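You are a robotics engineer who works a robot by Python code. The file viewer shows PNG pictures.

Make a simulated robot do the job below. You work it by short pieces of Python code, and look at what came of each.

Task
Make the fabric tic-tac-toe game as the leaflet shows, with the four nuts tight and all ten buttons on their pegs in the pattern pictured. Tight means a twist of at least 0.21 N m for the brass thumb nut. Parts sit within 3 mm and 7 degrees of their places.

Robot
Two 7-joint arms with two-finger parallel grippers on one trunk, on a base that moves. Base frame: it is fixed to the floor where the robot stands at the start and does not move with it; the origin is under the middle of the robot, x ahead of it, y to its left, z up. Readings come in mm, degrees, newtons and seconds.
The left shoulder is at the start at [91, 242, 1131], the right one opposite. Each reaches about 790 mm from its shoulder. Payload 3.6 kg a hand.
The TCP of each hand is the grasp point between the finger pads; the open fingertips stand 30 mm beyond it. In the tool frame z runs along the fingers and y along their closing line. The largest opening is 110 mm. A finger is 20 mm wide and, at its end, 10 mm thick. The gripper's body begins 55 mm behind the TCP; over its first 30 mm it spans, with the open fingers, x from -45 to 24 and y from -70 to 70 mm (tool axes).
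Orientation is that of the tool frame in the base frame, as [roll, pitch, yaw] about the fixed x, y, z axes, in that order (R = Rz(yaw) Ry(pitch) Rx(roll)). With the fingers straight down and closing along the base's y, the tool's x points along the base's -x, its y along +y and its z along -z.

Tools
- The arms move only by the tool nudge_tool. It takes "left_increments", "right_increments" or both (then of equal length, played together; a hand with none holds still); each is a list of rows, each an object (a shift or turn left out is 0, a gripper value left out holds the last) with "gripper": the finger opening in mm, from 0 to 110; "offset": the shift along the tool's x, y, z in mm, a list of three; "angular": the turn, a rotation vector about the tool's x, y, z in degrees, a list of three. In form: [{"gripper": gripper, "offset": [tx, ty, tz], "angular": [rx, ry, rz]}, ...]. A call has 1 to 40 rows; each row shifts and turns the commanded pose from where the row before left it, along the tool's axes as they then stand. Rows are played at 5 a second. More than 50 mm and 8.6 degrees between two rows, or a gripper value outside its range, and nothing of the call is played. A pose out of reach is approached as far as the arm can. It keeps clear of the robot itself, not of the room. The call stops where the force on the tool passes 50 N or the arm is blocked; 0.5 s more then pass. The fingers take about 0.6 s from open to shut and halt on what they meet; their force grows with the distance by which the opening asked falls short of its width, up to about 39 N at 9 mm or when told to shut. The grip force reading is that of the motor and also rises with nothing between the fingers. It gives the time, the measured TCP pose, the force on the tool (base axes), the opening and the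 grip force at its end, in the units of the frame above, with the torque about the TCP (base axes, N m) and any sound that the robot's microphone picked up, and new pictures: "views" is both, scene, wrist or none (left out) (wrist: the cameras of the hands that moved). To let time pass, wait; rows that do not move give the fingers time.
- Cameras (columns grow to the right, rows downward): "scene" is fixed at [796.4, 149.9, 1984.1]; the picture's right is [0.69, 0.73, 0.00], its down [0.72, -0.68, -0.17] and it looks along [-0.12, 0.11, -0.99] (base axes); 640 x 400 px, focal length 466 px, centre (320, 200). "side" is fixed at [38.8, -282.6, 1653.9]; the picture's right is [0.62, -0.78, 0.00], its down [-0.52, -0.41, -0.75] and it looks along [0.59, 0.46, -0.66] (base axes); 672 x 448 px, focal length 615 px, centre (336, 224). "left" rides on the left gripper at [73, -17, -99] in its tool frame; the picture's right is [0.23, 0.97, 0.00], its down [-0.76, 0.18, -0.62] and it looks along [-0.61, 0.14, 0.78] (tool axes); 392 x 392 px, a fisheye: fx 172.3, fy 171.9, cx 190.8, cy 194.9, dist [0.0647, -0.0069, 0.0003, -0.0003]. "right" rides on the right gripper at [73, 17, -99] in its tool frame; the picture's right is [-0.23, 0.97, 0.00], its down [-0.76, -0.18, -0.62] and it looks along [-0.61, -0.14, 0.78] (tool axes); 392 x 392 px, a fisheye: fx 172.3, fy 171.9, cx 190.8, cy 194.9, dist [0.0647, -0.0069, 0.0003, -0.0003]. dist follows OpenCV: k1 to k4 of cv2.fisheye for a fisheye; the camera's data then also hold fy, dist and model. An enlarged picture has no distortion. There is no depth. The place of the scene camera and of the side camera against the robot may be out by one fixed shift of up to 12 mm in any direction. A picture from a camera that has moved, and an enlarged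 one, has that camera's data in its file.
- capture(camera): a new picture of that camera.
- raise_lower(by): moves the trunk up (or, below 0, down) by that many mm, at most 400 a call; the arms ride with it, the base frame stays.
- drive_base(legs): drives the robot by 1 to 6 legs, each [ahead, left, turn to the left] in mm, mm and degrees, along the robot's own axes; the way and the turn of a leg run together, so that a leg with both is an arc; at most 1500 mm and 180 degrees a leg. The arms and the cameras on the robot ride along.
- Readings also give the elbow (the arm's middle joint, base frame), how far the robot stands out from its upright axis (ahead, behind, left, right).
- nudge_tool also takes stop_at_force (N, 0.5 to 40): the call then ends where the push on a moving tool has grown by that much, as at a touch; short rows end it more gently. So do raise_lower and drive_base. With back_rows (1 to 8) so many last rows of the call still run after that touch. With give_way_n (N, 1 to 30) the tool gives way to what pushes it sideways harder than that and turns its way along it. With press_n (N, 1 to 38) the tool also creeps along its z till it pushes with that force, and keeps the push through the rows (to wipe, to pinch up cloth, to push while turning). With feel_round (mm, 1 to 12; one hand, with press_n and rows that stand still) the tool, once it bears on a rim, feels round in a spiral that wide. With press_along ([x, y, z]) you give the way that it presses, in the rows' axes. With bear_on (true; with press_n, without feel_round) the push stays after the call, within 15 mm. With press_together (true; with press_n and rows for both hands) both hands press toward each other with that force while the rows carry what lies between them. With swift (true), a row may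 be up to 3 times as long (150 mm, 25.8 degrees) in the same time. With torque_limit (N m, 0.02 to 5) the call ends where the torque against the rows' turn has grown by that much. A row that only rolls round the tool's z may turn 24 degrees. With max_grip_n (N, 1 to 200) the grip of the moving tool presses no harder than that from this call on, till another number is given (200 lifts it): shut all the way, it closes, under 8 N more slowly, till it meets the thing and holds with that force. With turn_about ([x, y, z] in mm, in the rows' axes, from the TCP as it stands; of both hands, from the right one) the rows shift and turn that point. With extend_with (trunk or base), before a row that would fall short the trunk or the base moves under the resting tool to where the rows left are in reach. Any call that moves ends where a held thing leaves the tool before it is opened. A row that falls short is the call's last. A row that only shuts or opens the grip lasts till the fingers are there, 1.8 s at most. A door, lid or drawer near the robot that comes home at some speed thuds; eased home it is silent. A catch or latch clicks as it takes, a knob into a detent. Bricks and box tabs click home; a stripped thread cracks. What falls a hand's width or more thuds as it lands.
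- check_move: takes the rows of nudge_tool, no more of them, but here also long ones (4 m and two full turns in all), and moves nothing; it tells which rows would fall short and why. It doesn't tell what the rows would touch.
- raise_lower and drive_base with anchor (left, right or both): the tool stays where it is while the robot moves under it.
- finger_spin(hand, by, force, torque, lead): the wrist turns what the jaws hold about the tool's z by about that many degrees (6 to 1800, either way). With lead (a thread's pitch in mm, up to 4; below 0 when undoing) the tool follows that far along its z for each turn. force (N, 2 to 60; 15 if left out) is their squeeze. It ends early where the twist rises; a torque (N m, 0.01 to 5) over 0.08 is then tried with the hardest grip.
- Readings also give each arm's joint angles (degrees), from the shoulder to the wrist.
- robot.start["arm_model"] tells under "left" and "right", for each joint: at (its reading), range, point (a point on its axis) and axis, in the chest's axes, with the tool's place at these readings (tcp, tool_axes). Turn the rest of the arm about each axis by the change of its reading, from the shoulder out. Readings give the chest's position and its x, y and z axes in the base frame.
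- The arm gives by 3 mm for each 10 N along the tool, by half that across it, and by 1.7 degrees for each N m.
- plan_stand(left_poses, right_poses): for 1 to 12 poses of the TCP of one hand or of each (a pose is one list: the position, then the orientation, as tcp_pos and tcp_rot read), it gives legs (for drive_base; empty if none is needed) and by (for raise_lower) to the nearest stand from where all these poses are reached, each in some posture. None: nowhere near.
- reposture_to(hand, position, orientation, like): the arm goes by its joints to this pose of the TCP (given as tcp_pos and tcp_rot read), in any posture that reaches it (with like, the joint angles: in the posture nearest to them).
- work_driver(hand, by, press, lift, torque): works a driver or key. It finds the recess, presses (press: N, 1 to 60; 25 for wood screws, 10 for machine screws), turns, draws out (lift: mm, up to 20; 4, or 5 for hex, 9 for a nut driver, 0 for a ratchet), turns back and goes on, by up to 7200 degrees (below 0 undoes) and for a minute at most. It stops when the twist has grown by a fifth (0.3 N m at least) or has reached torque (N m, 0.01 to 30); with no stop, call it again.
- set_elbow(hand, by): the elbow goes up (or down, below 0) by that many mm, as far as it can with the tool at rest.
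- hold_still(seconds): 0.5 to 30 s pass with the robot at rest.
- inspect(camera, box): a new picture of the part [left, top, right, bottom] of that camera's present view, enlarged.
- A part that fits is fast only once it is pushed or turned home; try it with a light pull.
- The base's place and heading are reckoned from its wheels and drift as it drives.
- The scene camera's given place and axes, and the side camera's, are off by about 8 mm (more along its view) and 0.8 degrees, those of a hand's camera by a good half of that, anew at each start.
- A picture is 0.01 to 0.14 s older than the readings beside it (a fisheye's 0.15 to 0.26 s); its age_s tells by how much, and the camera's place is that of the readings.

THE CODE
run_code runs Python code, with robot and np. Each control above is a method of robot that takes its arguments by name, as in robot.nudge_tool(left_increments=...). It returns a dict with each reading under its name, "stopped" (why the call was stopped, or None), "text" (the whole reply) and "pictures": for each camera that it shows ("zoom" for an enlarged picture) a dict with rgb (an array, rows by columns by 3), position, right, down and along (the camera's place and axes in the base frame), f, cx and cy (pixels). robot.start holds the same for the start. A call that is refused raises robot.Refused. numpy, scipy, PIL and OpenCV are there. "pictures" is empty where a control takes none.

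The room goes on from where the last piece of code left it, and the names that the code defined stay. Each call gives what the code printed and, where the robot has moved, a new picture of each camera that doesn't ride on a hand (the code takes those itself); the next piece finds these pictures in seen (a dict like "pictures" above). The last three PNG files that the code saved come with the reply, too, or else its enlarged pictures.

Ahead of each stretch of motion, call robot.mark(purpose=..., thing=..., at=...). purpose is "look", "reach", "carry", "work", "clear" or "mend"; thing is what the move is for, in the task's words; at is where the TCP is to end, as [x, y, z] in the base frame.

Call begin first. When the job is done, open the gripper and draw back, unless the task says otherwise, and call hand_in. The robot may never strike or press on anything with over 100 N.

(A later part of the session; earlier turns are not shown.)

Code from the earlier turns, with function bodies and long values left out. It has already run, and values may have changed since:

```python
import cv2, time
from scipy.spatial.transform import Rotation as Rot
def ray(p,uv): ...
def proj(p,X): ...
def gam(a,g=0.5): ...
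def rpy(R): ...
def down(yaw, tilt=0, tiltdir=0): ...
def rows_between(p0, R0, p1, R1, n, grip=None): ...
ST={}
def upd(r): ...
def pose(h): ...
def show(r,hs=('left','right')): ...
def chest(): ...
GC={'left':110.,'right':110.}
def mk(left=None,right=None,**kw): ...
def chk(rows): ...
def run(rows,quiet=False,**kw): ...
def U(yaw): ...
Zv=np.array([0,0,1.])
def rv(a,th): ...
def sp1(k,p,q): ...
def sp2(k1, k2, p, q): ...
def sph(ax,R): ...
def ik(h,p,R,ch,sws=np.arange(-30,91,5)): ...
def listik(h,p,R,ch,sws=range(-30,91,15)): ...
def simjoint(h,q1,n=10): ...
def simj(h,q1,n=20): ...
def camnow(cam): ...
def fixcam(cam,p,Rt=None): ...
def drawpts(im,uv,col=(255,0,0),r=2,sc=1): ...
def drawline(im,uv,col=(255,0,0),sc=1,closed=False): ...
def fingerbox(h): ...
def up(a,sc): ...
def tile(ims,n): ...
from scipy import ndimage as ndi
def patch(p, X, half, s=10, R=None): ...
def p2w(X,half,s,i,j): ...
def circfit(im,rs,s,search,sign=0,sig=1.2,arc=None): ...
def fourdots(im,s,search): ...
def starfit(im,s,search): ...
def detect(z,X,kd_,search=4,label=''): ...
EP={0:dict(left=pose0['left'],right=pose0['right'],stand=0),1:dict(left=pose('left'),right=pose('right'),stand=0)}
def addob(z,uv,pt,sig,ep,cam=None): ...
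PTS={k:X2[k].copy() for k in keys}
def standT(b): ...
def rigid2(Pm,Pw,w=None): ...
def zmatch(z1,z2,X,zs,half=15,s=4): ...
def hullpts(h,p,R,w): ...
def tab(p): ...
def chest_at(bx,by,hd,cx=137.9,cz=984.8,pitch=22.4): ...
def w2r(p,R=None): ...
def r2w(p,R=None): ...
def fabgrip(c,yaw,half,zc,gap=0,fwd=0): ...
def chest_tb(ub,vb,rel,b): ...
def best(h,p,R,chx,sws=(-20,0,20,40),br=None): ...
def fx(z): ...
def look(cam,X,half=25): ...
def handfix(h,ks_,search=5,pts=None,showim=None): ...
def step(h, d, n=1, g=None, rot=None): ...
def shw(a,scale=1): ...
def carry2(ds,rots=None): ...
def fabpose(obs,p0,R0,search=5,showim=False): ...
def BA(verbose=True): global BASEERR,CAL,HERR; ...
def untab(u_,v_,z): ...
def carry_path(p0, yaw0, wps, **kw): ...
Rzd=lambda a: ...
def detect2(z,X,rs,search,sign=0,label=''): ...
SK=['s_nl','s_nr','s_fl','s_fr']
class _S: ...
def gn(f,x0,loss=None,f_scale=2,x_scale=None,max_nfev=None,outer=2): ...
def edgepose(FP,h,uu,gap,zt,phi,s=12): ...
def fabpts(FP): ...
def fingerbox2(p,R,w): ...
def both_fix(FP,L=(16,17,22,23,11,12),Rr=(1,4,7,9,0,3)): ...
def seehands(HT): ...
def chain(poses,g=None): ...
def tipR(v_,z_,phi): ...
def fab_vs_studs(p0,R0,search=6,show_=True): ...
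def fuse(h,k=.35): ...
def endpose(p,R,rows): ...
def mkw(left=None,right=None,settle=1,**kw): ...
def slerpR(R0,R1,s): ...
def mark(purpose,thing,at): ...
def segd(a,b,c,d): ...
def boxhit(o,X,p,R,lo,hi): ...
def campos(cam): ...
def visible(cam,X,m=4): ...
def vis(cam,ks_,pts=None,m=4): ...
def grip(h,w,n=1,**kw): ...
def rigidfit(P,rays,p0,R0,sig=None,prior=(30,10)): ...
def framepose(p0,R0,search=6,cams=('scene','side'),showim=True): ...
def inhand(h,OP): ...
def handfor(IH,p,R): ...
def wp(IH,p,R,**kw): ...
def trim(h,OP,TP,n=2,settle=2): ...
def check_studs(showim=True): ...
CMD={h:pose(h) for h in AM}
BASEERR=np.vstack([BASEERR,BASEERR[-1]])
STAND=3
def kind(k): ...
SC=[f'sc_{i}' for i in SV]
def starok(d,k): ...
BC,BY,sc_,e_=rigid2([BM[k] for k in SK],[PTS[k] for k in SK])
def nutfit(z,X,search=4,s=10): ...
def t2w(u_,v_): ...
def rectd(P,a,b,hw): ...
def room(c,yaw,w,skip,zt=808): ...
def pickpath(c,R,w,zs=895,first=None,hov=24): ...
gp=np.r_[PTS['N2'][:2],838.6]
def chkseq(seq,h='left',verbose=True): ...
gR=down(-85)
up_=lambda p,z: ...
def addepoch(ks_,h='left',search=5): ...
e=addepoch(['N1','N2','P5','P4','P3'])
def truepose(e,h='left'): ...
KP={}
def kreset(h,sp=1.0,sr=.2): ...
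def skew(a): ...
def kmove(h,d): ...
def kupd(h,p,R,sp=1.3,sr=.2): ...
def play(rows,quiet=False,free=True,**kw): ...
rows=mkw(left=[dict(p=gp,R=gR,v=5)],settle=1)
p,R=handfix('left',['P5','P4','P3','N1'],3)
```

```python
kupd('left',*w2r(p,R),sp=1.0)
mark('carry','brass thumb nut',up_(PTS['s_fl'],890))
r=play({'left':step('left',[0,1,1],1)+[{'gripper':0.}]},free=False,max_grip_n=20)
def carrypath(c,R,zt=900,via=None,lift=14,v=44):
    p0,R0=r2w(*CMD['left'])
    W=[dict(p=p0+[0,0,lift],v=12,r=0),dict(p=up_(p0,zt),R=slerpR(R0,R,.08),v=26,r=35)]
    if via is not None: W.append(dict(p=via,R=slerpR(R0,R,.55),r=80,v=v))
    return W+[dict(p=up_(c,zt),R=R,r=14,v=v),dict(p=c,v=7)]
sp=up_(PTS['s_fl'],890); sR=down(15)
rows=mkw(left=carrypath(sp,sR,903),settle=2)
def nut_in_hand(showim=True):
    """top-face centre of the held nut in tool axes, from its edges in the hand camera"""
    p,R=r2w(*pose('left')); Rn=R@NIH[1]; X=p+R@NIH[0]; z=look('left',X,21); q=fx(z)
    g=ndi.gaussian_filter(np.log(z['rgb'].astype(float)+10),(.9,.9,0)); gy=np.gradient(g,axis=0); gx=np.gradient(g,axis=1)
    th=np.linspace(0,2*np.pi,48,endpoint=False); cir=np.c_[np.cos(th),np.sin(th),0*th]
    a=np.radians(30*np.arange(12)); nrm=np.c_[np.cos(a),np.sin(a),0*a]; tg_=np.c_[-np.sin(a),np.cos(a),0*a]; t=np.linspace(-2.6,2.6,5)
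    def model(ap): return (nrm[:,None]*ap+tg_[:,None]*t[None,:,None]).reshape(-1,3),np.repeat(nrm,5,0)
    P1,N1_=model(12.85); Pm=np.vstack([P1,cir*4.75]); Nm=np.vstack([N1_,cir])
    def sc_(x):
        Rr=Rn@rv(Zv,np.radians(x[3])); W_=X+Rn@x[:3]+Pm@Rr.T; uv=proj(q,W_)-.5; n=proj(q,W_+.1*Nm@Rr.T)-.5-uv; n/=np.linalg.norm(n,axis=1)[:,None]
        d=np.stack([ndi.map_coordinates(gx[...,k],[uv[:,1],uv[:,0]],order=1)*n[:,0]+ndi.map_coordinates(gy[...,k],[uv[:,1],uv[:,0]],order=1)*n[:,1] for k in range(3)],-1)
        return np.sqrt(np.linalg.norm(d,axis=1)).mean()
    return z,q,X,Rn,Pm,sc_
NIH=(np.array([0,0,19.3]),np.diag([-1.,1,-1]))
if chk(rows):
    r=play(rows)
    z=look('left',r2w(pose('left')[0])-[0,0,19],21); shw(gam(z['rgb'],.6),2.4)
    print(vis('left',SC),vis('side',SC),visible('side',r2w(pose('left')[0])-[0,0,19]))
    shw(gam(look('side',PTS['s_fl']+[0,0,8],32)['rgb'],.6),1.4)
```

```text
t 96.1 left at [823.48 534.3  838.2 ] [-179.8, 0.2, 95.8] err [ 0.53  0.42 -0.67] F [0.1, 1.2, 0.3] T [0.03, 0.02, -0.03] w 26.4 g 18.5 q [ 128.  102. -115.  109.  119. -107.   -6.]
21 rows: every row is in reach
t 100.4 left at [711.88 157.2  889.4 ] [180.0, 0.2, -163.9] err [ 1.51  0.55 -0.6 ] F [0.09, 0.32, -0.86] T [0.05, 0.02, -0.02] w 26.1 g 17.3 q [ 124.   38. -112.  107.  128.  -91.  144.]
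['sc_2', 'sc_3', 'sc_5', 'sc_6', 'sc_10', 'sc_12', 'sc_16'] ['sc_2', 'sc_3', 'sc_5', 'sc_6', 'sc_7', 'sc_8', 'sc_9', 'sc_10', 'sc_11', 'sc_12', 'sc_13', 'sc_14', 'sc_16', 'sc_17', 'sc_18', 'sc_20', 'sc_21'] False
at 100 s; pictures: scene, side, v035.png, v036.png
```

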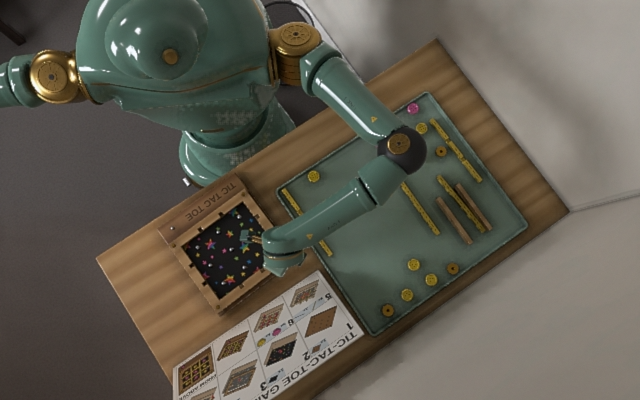

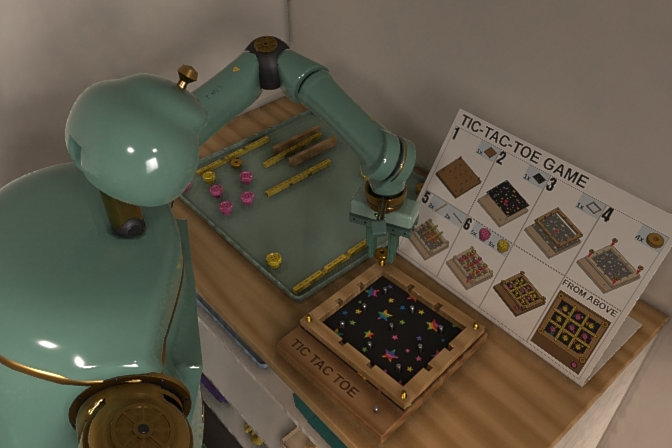

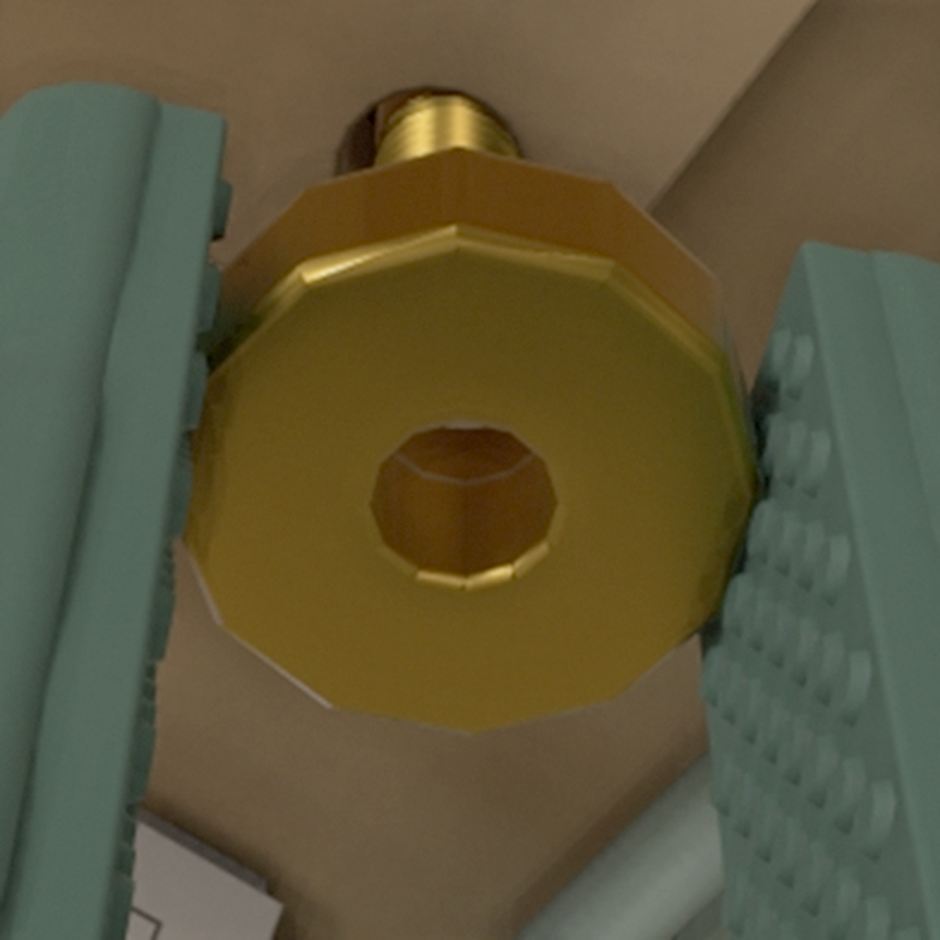

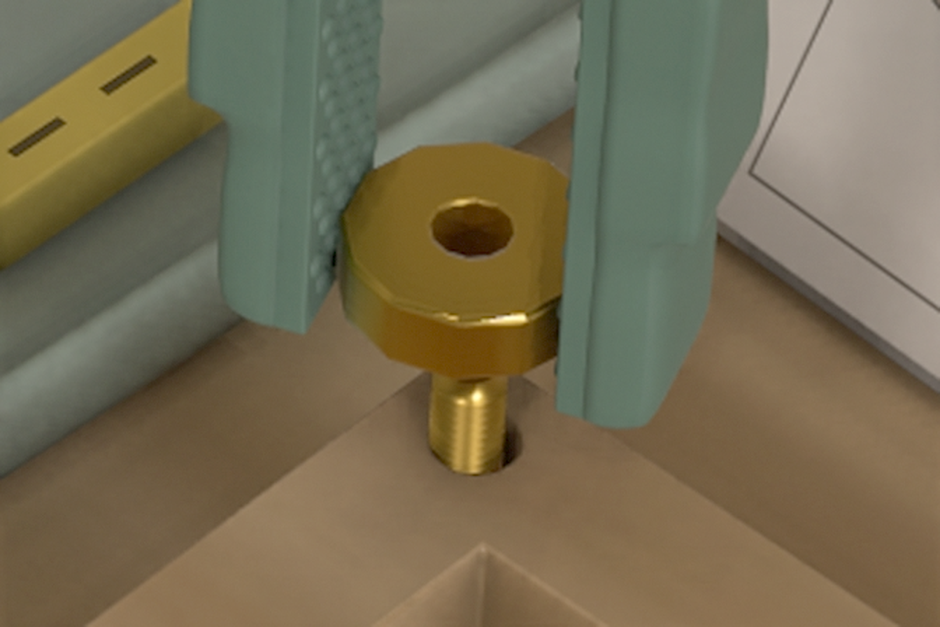

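```python
from scipy.optimize import minimize
def camtrue(z,HTp):
    q=fx(z); p,R=r2w(*pose(z['cam'])); dR=HTp[1]@R.T; q['position']=HTp[0]+dR@(q['position']-p)
    for a in('right','down','along'): q[a]=dR@q[a]
    return q
def handstars(keys=None,search=5,verbose=True,h='left'):
    keys=vis(h,keys or SC); p,R=r2w(*pose(h)); P=[];rays=[]
    for k in keys:
        d=detect(look(h,PTS[k],20),PTS[k],kind(k),search,k)
        if (kind(k)=='star' and starok(d,k)) or (kind(k)=='btn' and abs(d['r']-4.25)<.2) or kind(k)=='nut': P.append(PTS[k]); rays.append(ray(fx(d['z']),d['uv']))
    def f(x):
        Rr=Rot.from_rotvec(np.radians(x[3:])).as_matrix()
        return np.r_[np.concatenate([np.cross(X-(p+x[:3]+Rr@(o-p)),Rr@dd)/.1 for X,(o,dd) in zip(P,rays)]),x[:3]/2,x[3:]/.12]
    s=gn(f,np.zeros(6),loss='soft_l1'); e=np.linalg.norm(s.fun[:-6].reshape(-1,3),axis=1)*.1
    if verbose: print(' hand true-read',s.x,'res',np.round(e,2))
    return p+s.x[:3],Rot.from_rotvec(np.radians(s.x[3:])).as_matrix()@R
def edgefit(views,Pm,Nm,X0,R0,rng=(3,3,3),yawr=4,step=.5):
    """translation and turn about its own z of an edge model, over (camera, mask of model points) views"""
    G=[]
    for q,m in views:
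        g=ndi.gaussian_filter(np.log(q['rgb'].astype(float)+10),(1,1,0)); G.append((np.gradient(g,axis=1),np.gradient(g,axis=0)))
    def sc_(x):
        Rr=R0@rv(Zv,np.radians(x[3])); tot=0
        for (q,m),(gx,gy) in zip(views,G):
            W_=X0+x[:3]+Pm[m]@Rr.T; uv=proj(q,W_)-.5; T_=np.cross([0,0,1.],Nm[m])@Rr.T; t=proj(q,W_+.1*T_)-.5-uv; t/=np.linalg.norm(t,axis=1)[:,None]; n=np.c_[t[:,1],-t[:,0]]
            mp=lambda a: cv2.remap(a.astype(np.float32) if a.dtype!=np.float32 else a,uv[:,0].astype(np.float32)[None],uv[:,1].astype(np.float32)[None],cv2.INTER_LINEAR)[0]
            d=mp(gx)*n[:,:1]+mp(gy)*n[:,1:]; tot+=np.sqrt(np.linalg.norm(d,axis=1)).mean()
        return tot
    G=[(a.astype(np.float32),b.astype(np.float32)) for a,b in G]
    cands=[(sc_(np.array([a,b,c,0])),a,b,c) for a in np.arange(-rng[0],rng[0]+.01,step) for b in np.arange(-rng[1],rng[1]+.01,step) for c in np.arange(-rng[2],rng[2]+.01,1.0)]
    best=None
    for c_ in sorted(cands,reverse=True)[:4]:
        x0=np.r_[c_[1:],0.]; s=minimize(lambda x:-sc_(x)+1e-4*(x[3]/yawr)**2,x0,method='Nelder-Mead',options=dict(initial_simplex=np.vstack([x0,x0+np.diag([.3,.3,.6,yawr/4])]),xatol=.02,fatol=1e-5))
        if best is None or s.fun<best.fun: best=s
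    x=best.x; Rr=R0@rv(Zv,np.radians(x[3])); ims=[]
    for q,m in views:
        s_=560/q['rgb'].shape[0]; ims.append(drawpts(up(gam(q['rgb'],.6),s_),proj(q,X0+x[:3]+Pm[m]@Rr.T),r=1,sc=s_))
    return X0+x[:3],Rr,ims
def poly(ap,z,n=12,t=(-.35,-.18,0,.18,.35)):
    a=np.radians(360/n*np.arange(n)); nr=np.c_[np.cos(a),np.sin(a),0*a]; tg_=np.c_[-np.sin(a),np.cos(a),0*a]; L=2*ap*np.tan(np.pi/n)
    return (nr[:,None]*ap+tg_[:,None]*L*np.array(t)[None,:,None]+[0,0,z]).reshape(-1,3),np.repeat(nr,len(t),0)
_a,_b,_c=poly(13.5,-.6),poly(12.9,0),poly(4.1,-.6,t=(-.25,0,.25))
NUTP=np.vstack([_a[0],_b[0],_c[0]]); NUTN=np.vstack([_a[1],_b[1],_c[1]]); NUTK=np.r_[np.zeros(60),np.ones(60),np.full(36,2)]
def nutviews(X,Rn,cams,HTp):
    views=[]
    for cam in cams:
        z=look(cam,X,22); q=camtrue(z,HTp) if cam=='left' else fx(z); d=Rn.T@(q['position']-X); d[2]=0; d/=np.linalg.norm(d); f=NUTN@d
        m=((NUTK==0)|((NUTK==1)&(f>.2))|((NUTK==2)&(f<.6)))&np.array([visible(cam,X+Rn@a,.3) for a in NUTP]); 
        if m.sum()>30: views.append((q,m))
    return views
def heldnut(HTp,cams=('left',),ih=None):
    ih=ih or (np.array([0,0,19.3]),np.diag([-1.,1,-1])); X=HTp[0]+HTp[1]@ih[0]; Rn=HTp[1]@ih[1]
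    Xn,Rn,ims=edgefit(nutviews(X,Rn,cams,HTp),NUTP,NUTN,X,Rn,(2.5,2.5,2)); print(cams,'nut top',Xn,'in tool',HTp[1].T@(Xn-HTp[0])); return Xn,Rn,ims
HTp=handstars(); t=time.time()
Xn,Rn,ims=heldnut(HTp); Xn2,_,ims2=heldnut(HTp,('left','side')); print(time.time()-t,'nut - stud',Xn-PTS['s_fl'],Xn2-PTS['s_fl']); shw(tile(ims+ims2[1:],2))
```

```text
hand true-read [-0.56  1.05  0.44  0.01  0.    0.07] res [0.04 0.02 0.02 0.01 0.04 0.02 0.06]
('left',) nut top [712.63 158.91 870.94] in tool [-1.36  0.3  18.91]
('left', 'side') nut top [712.86 158.98 870.46] in tool [-1.6   0.3  19.39]
2.542738676071167 nut - stud [ 2.26  2.24 17.09] [ 2.49  2.3  16.61]
at 100 s; pictures: v037.png
```

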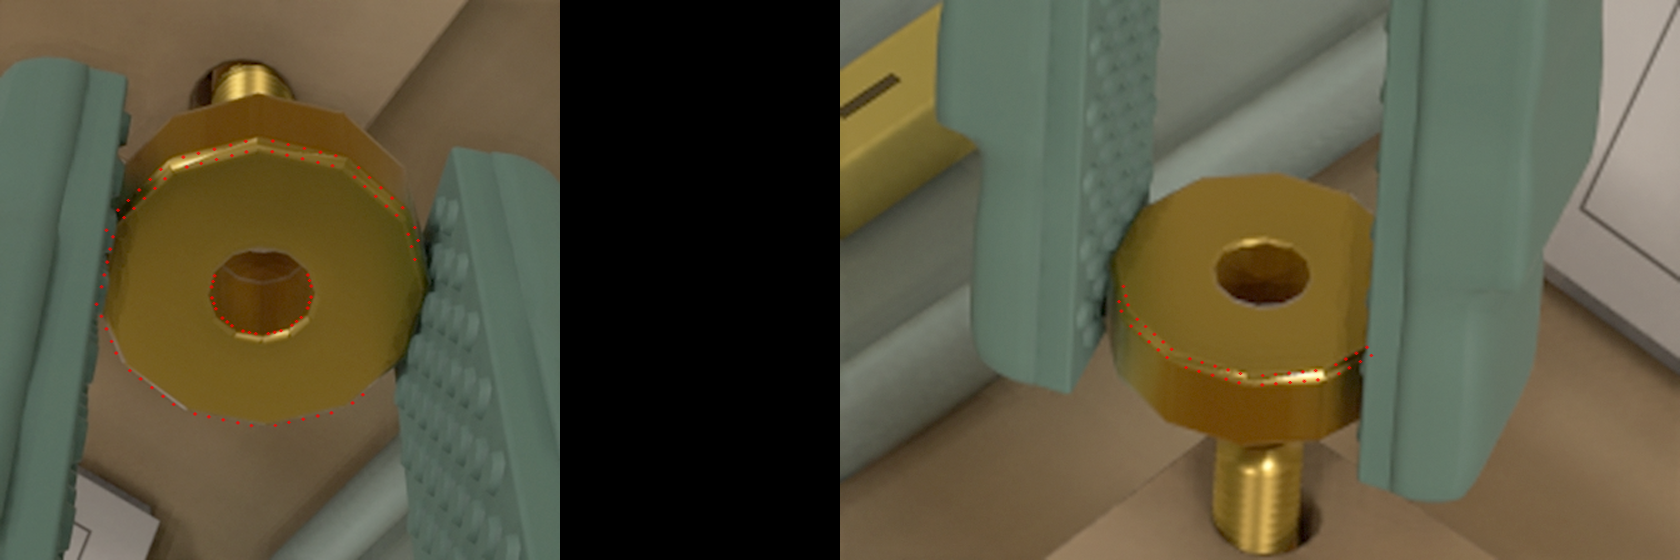

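```python
kupd('left',*w2r(*HTp),sp=1.0)
NI=HTp[1].T@((Xn+Xn2)/2-HTp[0])
def wstep(d,n=1,g=None):
    p,R=CMD['left']; return rows_between(p,R,p+standT(BASEERR[STAND])[0].T@np.array(d,float),R,n,g)
def nut_err(k):
    global HTp
    HTp=handstars(); X=HTp[0]+HTp[1]@(NI+[0,0,12]); e=X-PTS[k]; print(' nut bottom - stud tip',e); return e
e=HTp[0]+HTp[1]@(NI+[0,0,12])-PTS['s_fl']
r=play({'left':wstep([-e[0],-e[1],1.8-e[2]])+[{},{}]},free=False)
e=nut_err('s_fl')
if np.hypot(*e[:2])<1.0:
    mark('work','brass thumb nut',up_(PTS['s_fl'],880))
    r=play({'left':wstep([-e[0]*.7,-e[1]*.7,-1.5])+wstep([0,0,-10.5],7)},free=False,stop_at_force=3)
    e=nut_err('s_fl')
shw(gam(look('side',PTS['s_fl']+[0,0,4],32)['rgb'],.6),1.2)
```

```text
t 101.1 left at [710.76 155.92 888.3 ] [180.0, 0.2, -163.9] err [2.3  1.17 1.48] F [0.4, -0.29, -0.83] T [0.0, -0.01, 0.04] w 26.1 g 17.8 q [ 124.   38. -112.  107.  128.  -90.  144.]
 hand true-read [-0.45  0.3   0.07  0.01 -0.01 -0.  ] res [0.04 0.02 0.01 0.03 0.04 0.01 0.05]
 nut bottom - stud tip [1.42 0.25 3.38]
at 101 s; pictures: scene, side, v038.png
```

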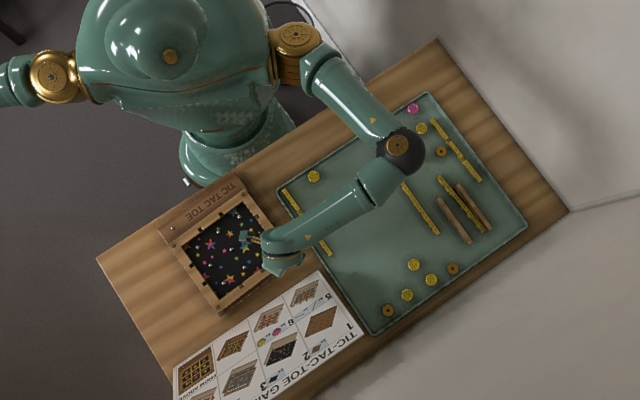

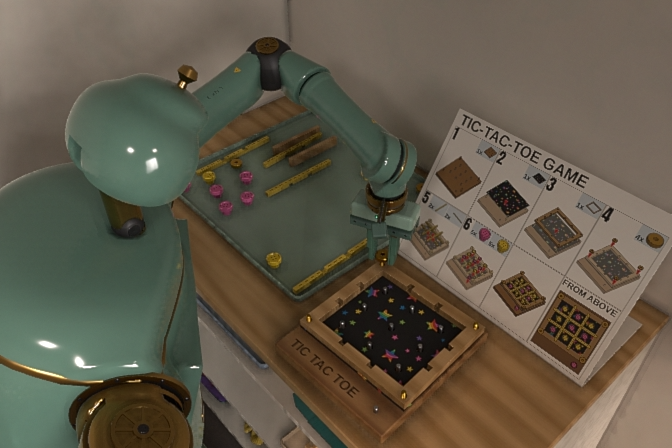

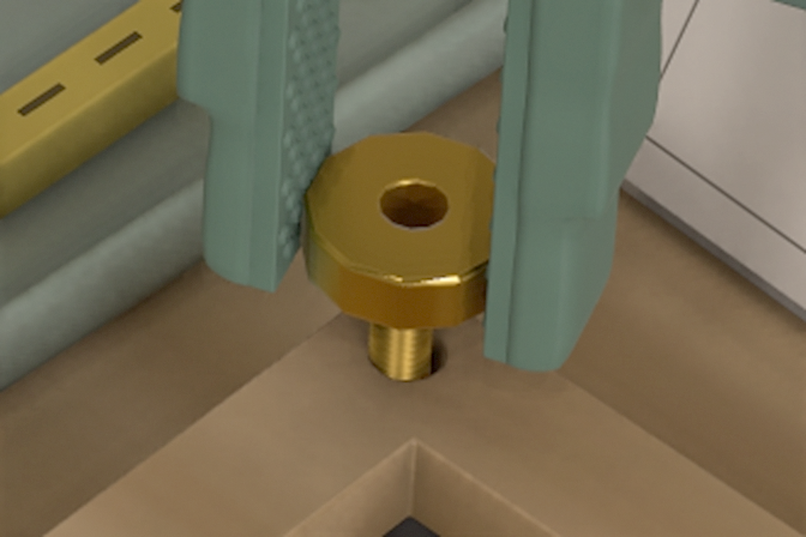

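```python
mark('work','brass thumb nut',up_(PTS['s_fl'],880))
r=play({'left':wstep([-1.2,-.2,-1.5])+wstep([0,0,-12],8)},free=False,stop_at_force=3)
e=nut_err('s_fl')
shw(gam(look('side',PTS['s_fl']+[0,0,4],32)['rgb'],.6),1.2)
```

```text
t 102.5 left at [709.47 156.35 881.7 ] [179.8, 0.0, -164.0] err None F [0.0, 2.4, -3.6] T [0.06, -0.02, 0.0] w 25.4 g 18.2 q [ 123.   37. -112.  107.  127.  -90.  144.]
  >> stopped in row 5 (left hand): the force on the tool changed by as much as was asked; the commanded pose now lies on the row's line, as far along as the tool got
 hand true-read [-2.74  0.86  0.55 -0.01  0.    0.06] res [0.02 0.   0.02 0.01 0.04 0.02 0.05]
 nut bottom - stud tip [-2.32  1.3  -2.75]
at 103 s; pictures: scene, side, v039.png
```

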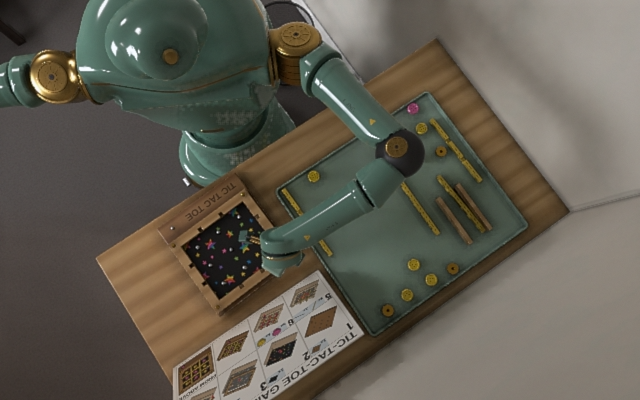

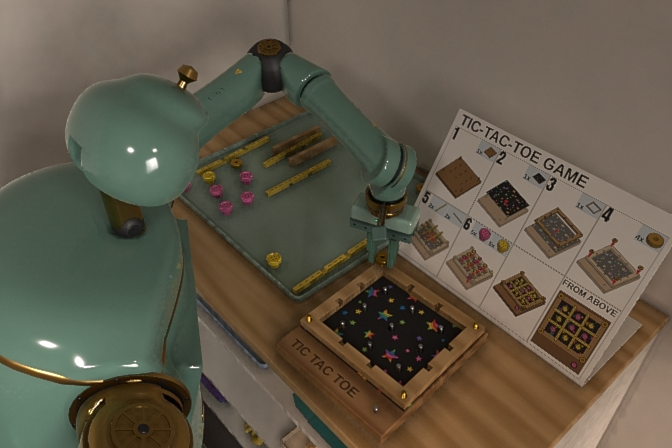

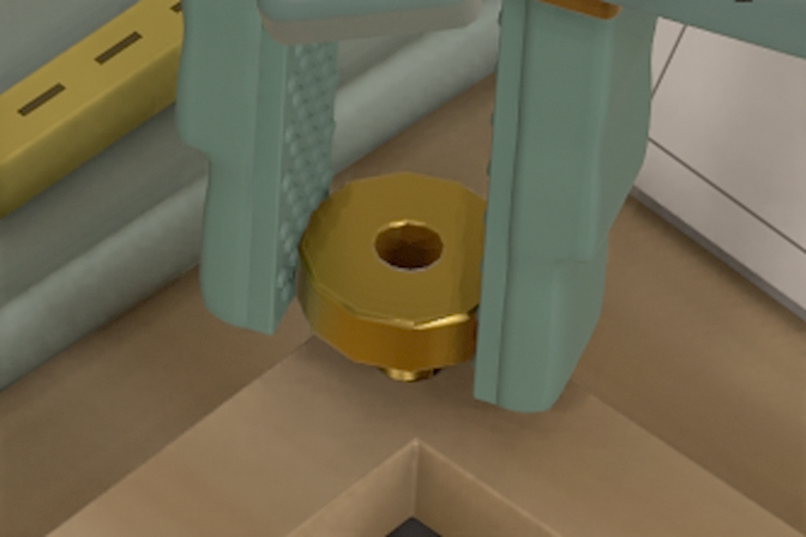

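```python
r=upd(robot.hold_still(seconds=.5)); show(r,('left',))
e=nut_err('s_fl'); print('hand - stud',HTp[0]-PTS['s_fl'],rpy(HTp[1]))
Xn,Rn,ims=heldnut(HTp,ih=(NI,np.diag([-1.,1,-1]))); print('nut top - stud',Xn-PTS['s_fl'])
shw(tile(ims+[gam(look('side',PTS['s_fl']+[0,0,4],26)['rgb'],.6)],2))
check_studs(False)
```

```text
t 103.0 stopped: None
left [709.9, 167.2, 882.3] [179.8, 0.0, -164.0] F [-0.8, 0.6, -0.4] [-0.17, 1.9, -0.95] T [0.04, -0.01, -0.04] w 25.4 g 18.4 
   q [123.5, 37.2, -112.4, 106.8, 127.3, -90.0, 144.0] elbow [736.6, 448.6, 1143.2]
  >> stops so far: 1
 hand true-read [-0.52 -0.42  1.03 -0.01  0.    0.06] res [0.04 0.05 0.02 0.02 0.03 0.   0.07]
 nut bottom - stud tip [-0.31 -1.37 -1.67]
hand - stud [-1.64 -2.14 29.48] [ 179.81   -0.   -165.01]
('left',) nut top [709.52 155.92 864.97] in tool [-1.12  1.07 18.36]
nut top - stud [-0.85 -0.75 11.12]
scene s_nl [-0.08 -0.12  0.  ]
scene s_nr [-0.07 -0.12  0.  ]
scene s_fr [2.65 2.2  0.  ]
side s_nl [ 0.08 -0.12  0.  ]
side s_nr [-0.1  -0.07  0.  ]
side s_fl [-1.3  -3.05  0.  ]
side s_fr [-0.02 -0.38  0.  ]
at 103 s; pictures: scene, side, v040.png
```

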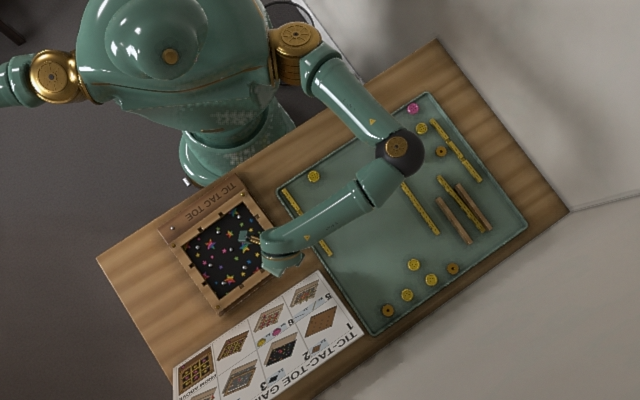

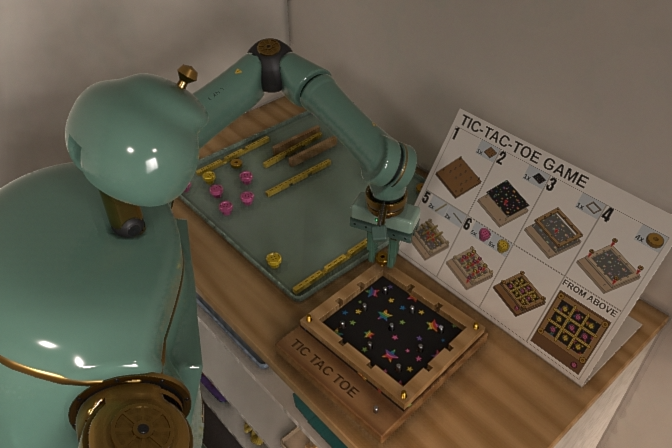

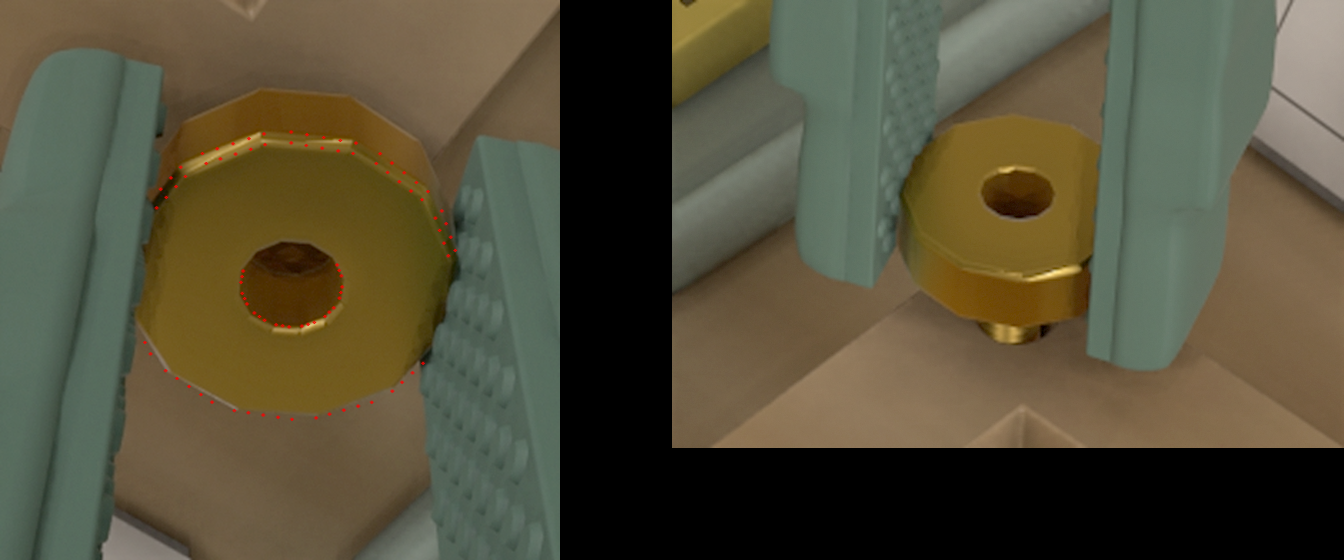

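```python
def nut_on(k,cam='side',z0=858,showim=True):
    """height and turn of the nut on stud k, its axis known"""
    X=np.r_[PTS[k][:2],z0]; z=look(cam,X,24); q=fx(z) if cam!='left' else camtrue(z,HTp)
    g=ndi.gaussian_filter(np.log(q['rgb'].astype(float)+10),(1,1,0)); gx,gy=np.gradient(g,axis=1).astype(np.float32),np.gradient(g,axis=0).astype(np.float32)
    d=q['position']-X; d[2]=0; d/=np.linalg.norm(d)
    def sc_(zz,a):
        Rr=Rzd(a); f=NUTN@Rr.T@d; m=(NUTK==0)|((NUTK==1)&(f>.2))|((NUTK==2)&(f<.6)); W_=np.r_[X[:2],zz]+NUTP[m]@Rr.T; uv=proj(q,W_)-.5
        t=proj(q,W_+.1*np.cross([0,0,1.],NUTN[m])@Rr.T)-.5-uv; t/=np.linalg.norm(t,axis=1)[:,None]; n=np.c_[t[:,1],-t[:,0]]
        mp=lambda a: cv2.remap(a,uv[:,0].astype(np.float32)[None],uv[:,1].astype(np.float32)[None],cv2.INTER_LINEAR)[0]
        return np.sqrt(np.linalg.norm(mp(gx)*n[:,:1]+mp(gy)*n[:,1:],axis=1)).mean(),uv+.5
    b=max((sc_(zz,a)[0],zz,a) for zz in np.arange(848,868,.4) for a in np.arange(0,30,3.))
    b=max((sc_(zz,a)[0],zz,a) for zz in b[1]+np.arange(-.4,.41,.05) for a in b[2]+np.arange(-3,3.1,.5))
    print(cam,k,'nut top z',round(b[1],2),'turn',b[2]%30); s_=520/q['rgb'].shape[0]
    im=drawpts(up(gam(q['rgb'],.6),s_),sc_(b[1],b[2])[1],r=1,sc=s_)
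    if showim: shw(im)
    return b[1],b[2]%30,im
z1,_,im1=nut_on('s_fl',showim=False)
ax=HTp[1].T@(PTS['s_fl']-HTp[0]); print('axis in tool',ax)
rows={'left':[{'angular':[0,0,a]} for a in [8,16]+[22]*10+[16,10]]+[{},{}]}
r=play(rows,free=False,press_n=3,turn_about=[float(ax[0]),float(ax[1]),0.])
z2,_,im2=nut_on('s_fl',showim=False); shw(tile([im1,im2],2)); print(z1-z2)
```

```text
side s_fl nut top z 862.7 turn 28.5
axis in tool [-2.14  1.55 29.48]
t 106.7 left at [711.39 157.51 880.1 ] [179.8, -0.1, -74.2] err None F [-4.81, 1.49, 2.58] T [0.03, 0.29, 0.03] w 25.4 g 18.1 q [  88.   38.  -67.  106.  129. -132. -104.]
side s_fl nut top z 864.8 turn 8.5
-2.099999999999909
at 107 s; pictures: scene, side, v041.png
```

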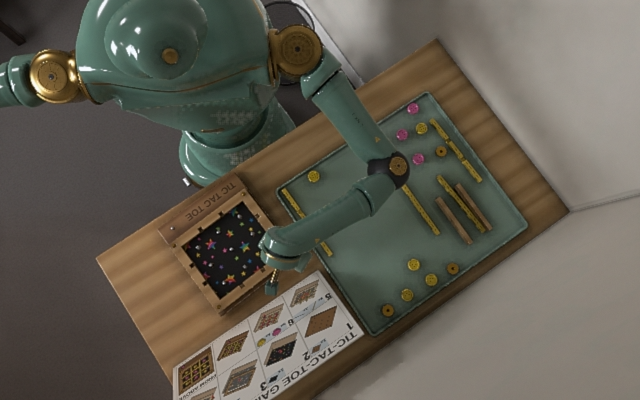

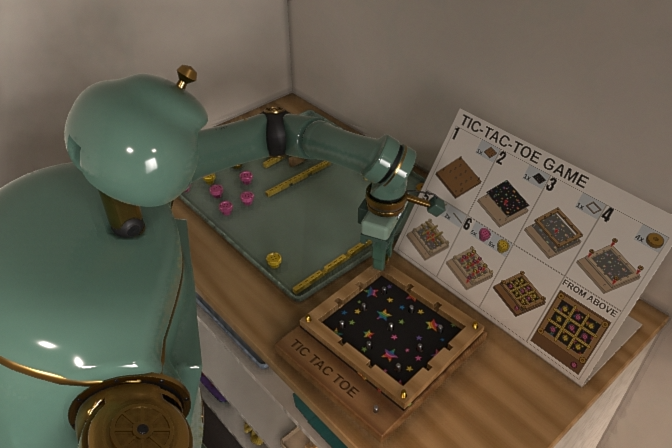

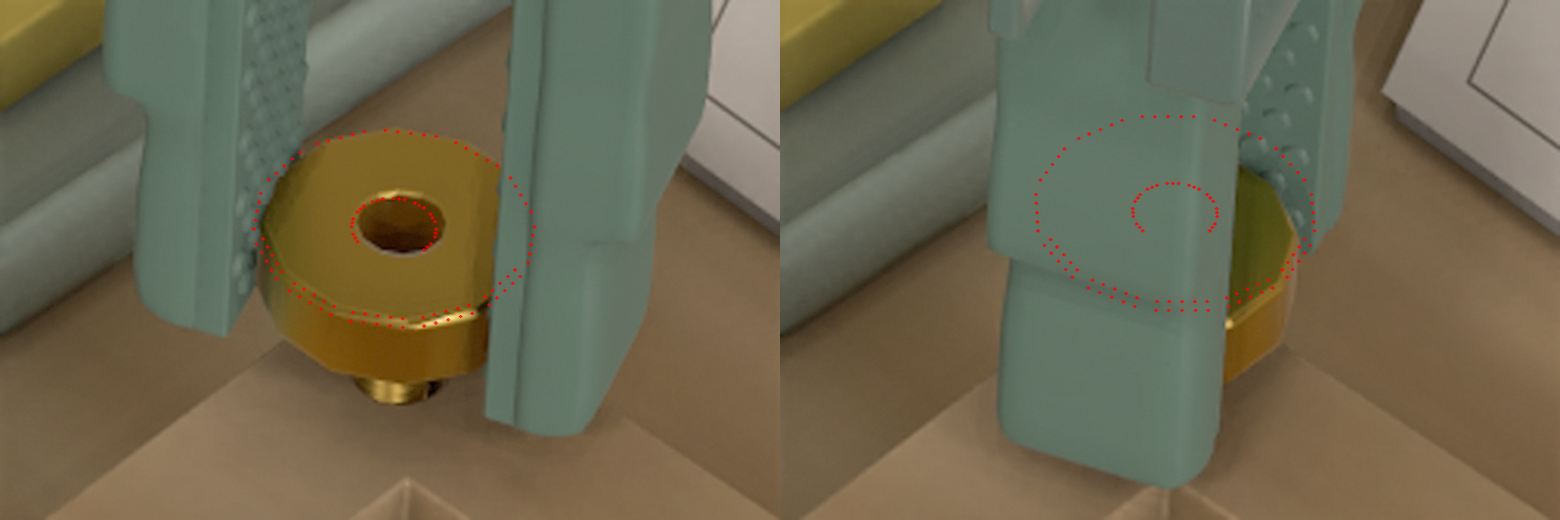

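```python
for cam in('scene','side'):
    for k in vis(cam,['sc_16','sc_13','sc_7','sc_21','sc_2']): print(cam,k,detect(look(cam,PTS[k],20),PTS[k],'star',4)['W']-PTS[k])
HTp=handstars(); print('hand - stud',HTp[0]-PTS['s_fl'])
Xn,Rn,ims=heldnut(HTp,ih=(NI,np.diag([-1.,1,-1]))); print('nut top - stud',Xn-PTS['s_fl'])
z2,_,im2=nut_on('s_fl','left',showim=False); shw(tile(ims+[im2],2))
```

```text
scene sc_16 [-0.57  0.88  0.  ]
scene sc_13 [0.39 0.9  0.  ]
scene sc_7 [0.46 1.24 0.  ]
scene sc_21 [0.24 0.51 0.  ]
side sc_16 [-0.55  0.87  0.  ]
side sc_13 [0.4  0.88 0.  ]
side sc_7 [0.46 1.23 0.  ]
side sc_21 [-7.48  0.55  0.  ]
side sc_2 [-0.38  1.46  0.  ]
 hand true-read [-1.24 -3.6   0.84 -0.04  0.07 -0.06] res [0.03 0.03 0.05 0.05 0.11 0.03 1.06 0.1  0.09]
hand - stud [-0.21 -2.77 27.09]
('left',) nut top [710.75 156.57 861.83] in tool [-2.47 -1.34 19.1 ]
nut top - stud [ 0.39 -0.1   7.98]
left s_fl nut top z 861.25 turn 20.5
at 107 s; pictures: v042.png
```

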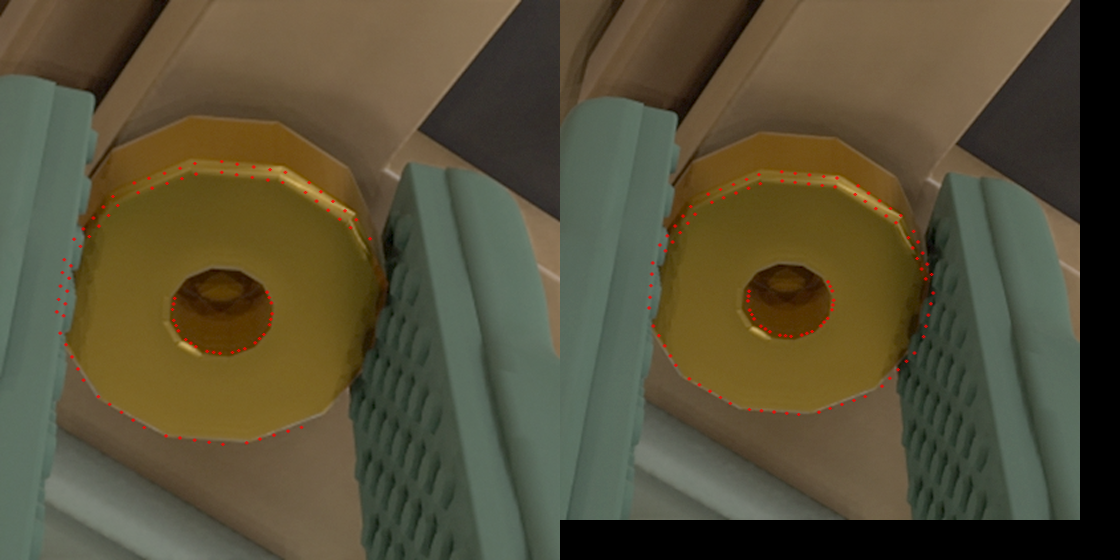

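```python
BOARD0={k:PTS[k].copy() for k in SC+SK+[k for k in PTS if k[0]=='g']}; BC0,BY0=BC.copy(),BY
def track_board(keys=None,search=4,cams=('scene','side'),verbose=True):
    global BC,BY
    Pm=[];Pw=[]
    for cam in cams:
        for k in vis(cam,keys or SC):
            if cam=='side' and k in('sc_12','sc_20','sc_21'): continue
            d=detect(look(cam,PTS[k],20),PTS[k],'star',search,k)
            if starok(d,k): Pm.append(BOARD0[k]); Pw.append(d['W'])
    w=np.ones(len(Pm))
    for _ in range(4): t_,a_,sc_,e_=rigid2(Pm,Pw,w); w=1/(1+(np.linalg.norm(e_,axis=1)/.2)**2)
    R=Rzd(a_)
    for k in BOARD0: PTS[k]=R@BOARD0[k]+np.r_[t_,0]
    BC=(R@np.r_[BC0,0])[:2]+t_; BY=BY0+a_
    if verbose: print(' board',BC,round(BY,2),'moved',BC-BC0,round(a_,2),'n',len(Pm),'res',np.round(np.median(np.linalg.norm(e_,axis=1)),2))
track_board()
HTp=handstars(); d=PTS['s_fl']-HTp[0]; print(d)
rows=[{'gripper':36.}]
n=12; p,R=CMD['left']; dd=standT(BASEERR[STAND])[0].T@np.array([d[0]-.5,d[1]+.2,2.0]); seq=[(p,R)]; cum=np.cumsum([10,20]+[23]*8+[18,8])
for i in range(n): seq.append((p+dd*min(1,(i+1)/3),R@Rzd(-cum[i])))
rows+=chain(seq)+[{},{}]
r=play({'left':rows},free=False)
track_board(); HTp=handstars(); print('hand - stud',HTp[0]-PTS['s_fl'])
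z1,a1,im1=nut_on('s_fl',showim=False); z1b,a1b,im1b=nut_on('s_fl','left',showim=False); shw(tile([im1,im1b],2))
```

```text
board [607.67  64.19] -5.82 moved [-0.04  1.  ] 0.36 n 28 res 0.02
 hand true-read [-1.81 -2.07  0.83  0.    0.09  0.26] res [0.06 0.06 0.04 0.03 0.1  0.04 1.09 0.11 0.09]
[  0.15   2.88 -27.08]
t 110.9 left at [713.14 160.28 880.3 ] [180.0, 0.0, 166.3] err [ 2.1  -0.27 -1.8 ] F [-0.04, -0.1, 0.16] T [-0.01, 0.03, 0.02] w 36.3 g 0.1 q [ 121.   39. -110.  107.  126.  -92.  115.]
 board [607.68  64.19] -5.82 moved [-0.04  1.  ] 0.36 n 27 res 0.02
 hand true-read [-0.12  1.12  1.19 -0.   -0.02 -0.5 ] res [0.04 0.03 0.03 0.06 0.07 0.01]
hand - stud [ 3.27  3.09 27.64]
side s_fl nut top z 861.0 turn 22.0
left s_fl nut top z 861.3 turn 29.5
at 111 s; pictures: scene, side, v043.png
```

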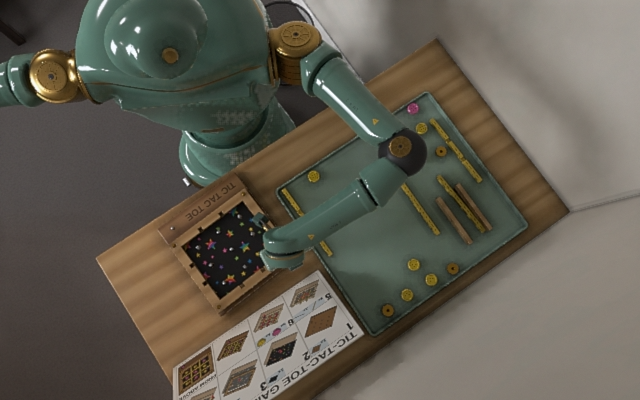

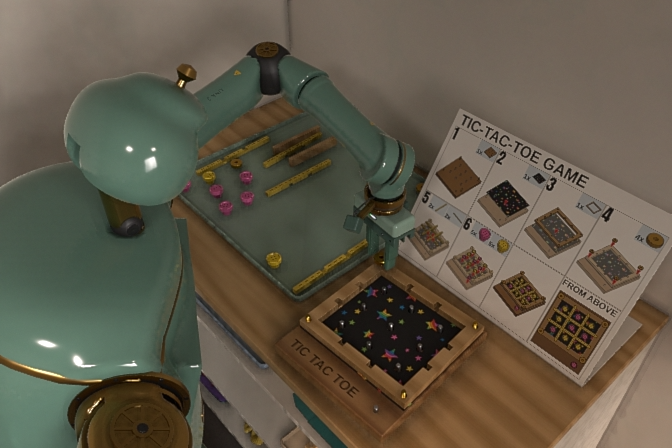

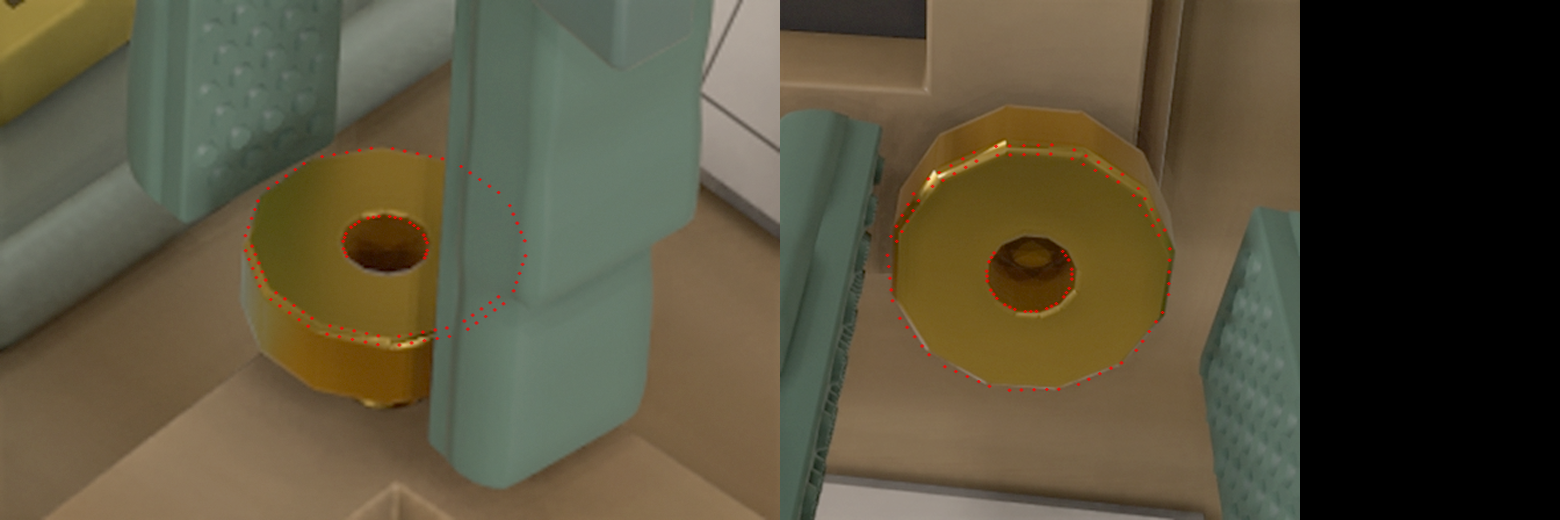

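```python
print('cmd - stud',r2w(CMD['left'][0])-PTS['s_fl'])
for i in range(4):
    r=upd(robot.hold_still(seconds=.5)); HTp=handstars(verbose=False); c,Rc=chest()
    print(r['t'],'true',HTp[0]-PTS['s_fl'],'read',r2w(pose('left')[0])-PTS['s_fl'],'chest',c,r['left_joint angles'],r['robot x, y, heading'])
shw(np.zeros((8,8,3),np.uint8))
```

```text
cmd - stud [ 1.3   2.28 28.25]
111.4 true [ 2.72  3.02 26.53] read [ 3.29  1.97 26.35] chest [ 275.2  279.9 1074.9] [121.0, 38.8, -109.9, 107.0, 126.2, -92.1, 114.7] [194.3, 335.3, -36.2]
111.9 true [ 2.73  3.13 26.43] read [ 3.29  1.97 26.35] chest [ 275.2  279.9 1074.9] [121.0, 38.9, -109.9, 107.0, 126.2, -92.1, 114.7] [194.3, 335.3, -36.2]
112.5 true [ 2.77  3.15 26.49] read [ 3.39  1.96 26.35] chest [ 275.2  279.9 1074.9] [121.0, 38.9, -109.9, 107.0, 126.2, -92.1, 114.7] [194.3, 335.3, -36.2]
113.0 true [ 2.77  3.14 26.47] read [ 3.39  1.96 26.35] chest [ 275.2  279.9 1074.9] [121.0, 38.9, -109.9, 107.0, 126.2, -92.1, 114.7] [194.3, 335.3, -36.2]
at 113 s; pictures: scene, side, v044.png
```

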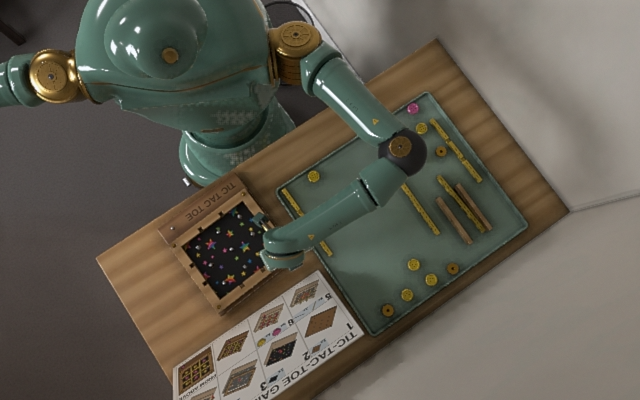

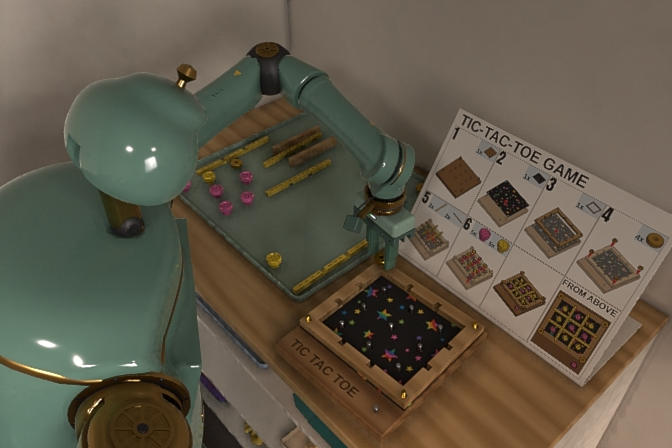

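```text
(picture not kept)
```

```python
CMD['left']=(w2r(HTp[0]),CMD['left'][1])
r=play({'left':wstep([-2.8,-3.1,1.8])+[{},{},{}]},free=False)
HTp=handstars(); print('hand - stud',HTp[0]-PTS['s_fl'])
if np.hypot(*(HTp[0]-PTS['s_fl'])[:2])<1.6:
    r=upd(robot.finger_spin(hand='left',by=360,force=15,lead=2.0,torque=0.3)); show(r,('left',)); CMD['left']=pose('left'); kreset('left'); GC['left']=r['left_gripper_width']
    print([l for l in r['text'].split('\n') if not l.startswith(('left_','right_'))])
    track_board(); z2,a2,im2=nut_on('s_fl')
```

```text
t 113.8 left at [710.78 156.92 882.9 ] [-180.0, 0.1, 166.2] err [ 1.09 -1.41  0.78] F [0.1, -0.2, 0.29] T [-0.03, -0.02, 0.01] w 36.3 g 0.1 q [ 121.   38. -110.  107.  126.  -92.  115.]
 hand true-read [-1.43  2.02  0.1   0.01  0.   -0.08] res [0.04 0.02 0.02 0.01 0.01 0.01 0.01]
hand - stud [-0.4   0.63 29.14]
t 131.3 stopped: None
left [710.9, 170.8, 882.1] [179.7, -0.1, -14.0] F [-0.2, 0.1, 0.5] [-0.64, 0.49, -0.36] T [0.01, -0.01, 0.0] w 42.4 g 0.1 
   q [100.5, 40.5, -83.5, 107.2, 125.5, -115.2, -53.3] elbow [742.6, 457.7, 1051.1]
  >> stops so far: 1 | fingers rolled: 360.0 | strokes: 3
['t: 131.3', 'trunk travel left (down, up): [-189.0, 574.0]', 'robot x, y, heading: [194.3, 335.3, -36.2]', 'stands out: [600.0, 302.0, 487.0, 613.0]', 'chest position: [275.2, 279.9, 1074.9]', 'chest axes: [[0.7795, -0.5674, -0.2652], [0.5886, 0.8085, 0.0001], [0.2144, -0.1562, 0.9642]]', 'stops so far: 1', 'fingers rolled: 360.0', 'strokes: 3']
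 board [607.65  64.19] -5.84 moved [-0.06  1.  ] 0.33 n 29 res 0.02
side s_fl nut top z 859.55 turn 11.5
at 131 s; pictures: scene, side, v045.png
```

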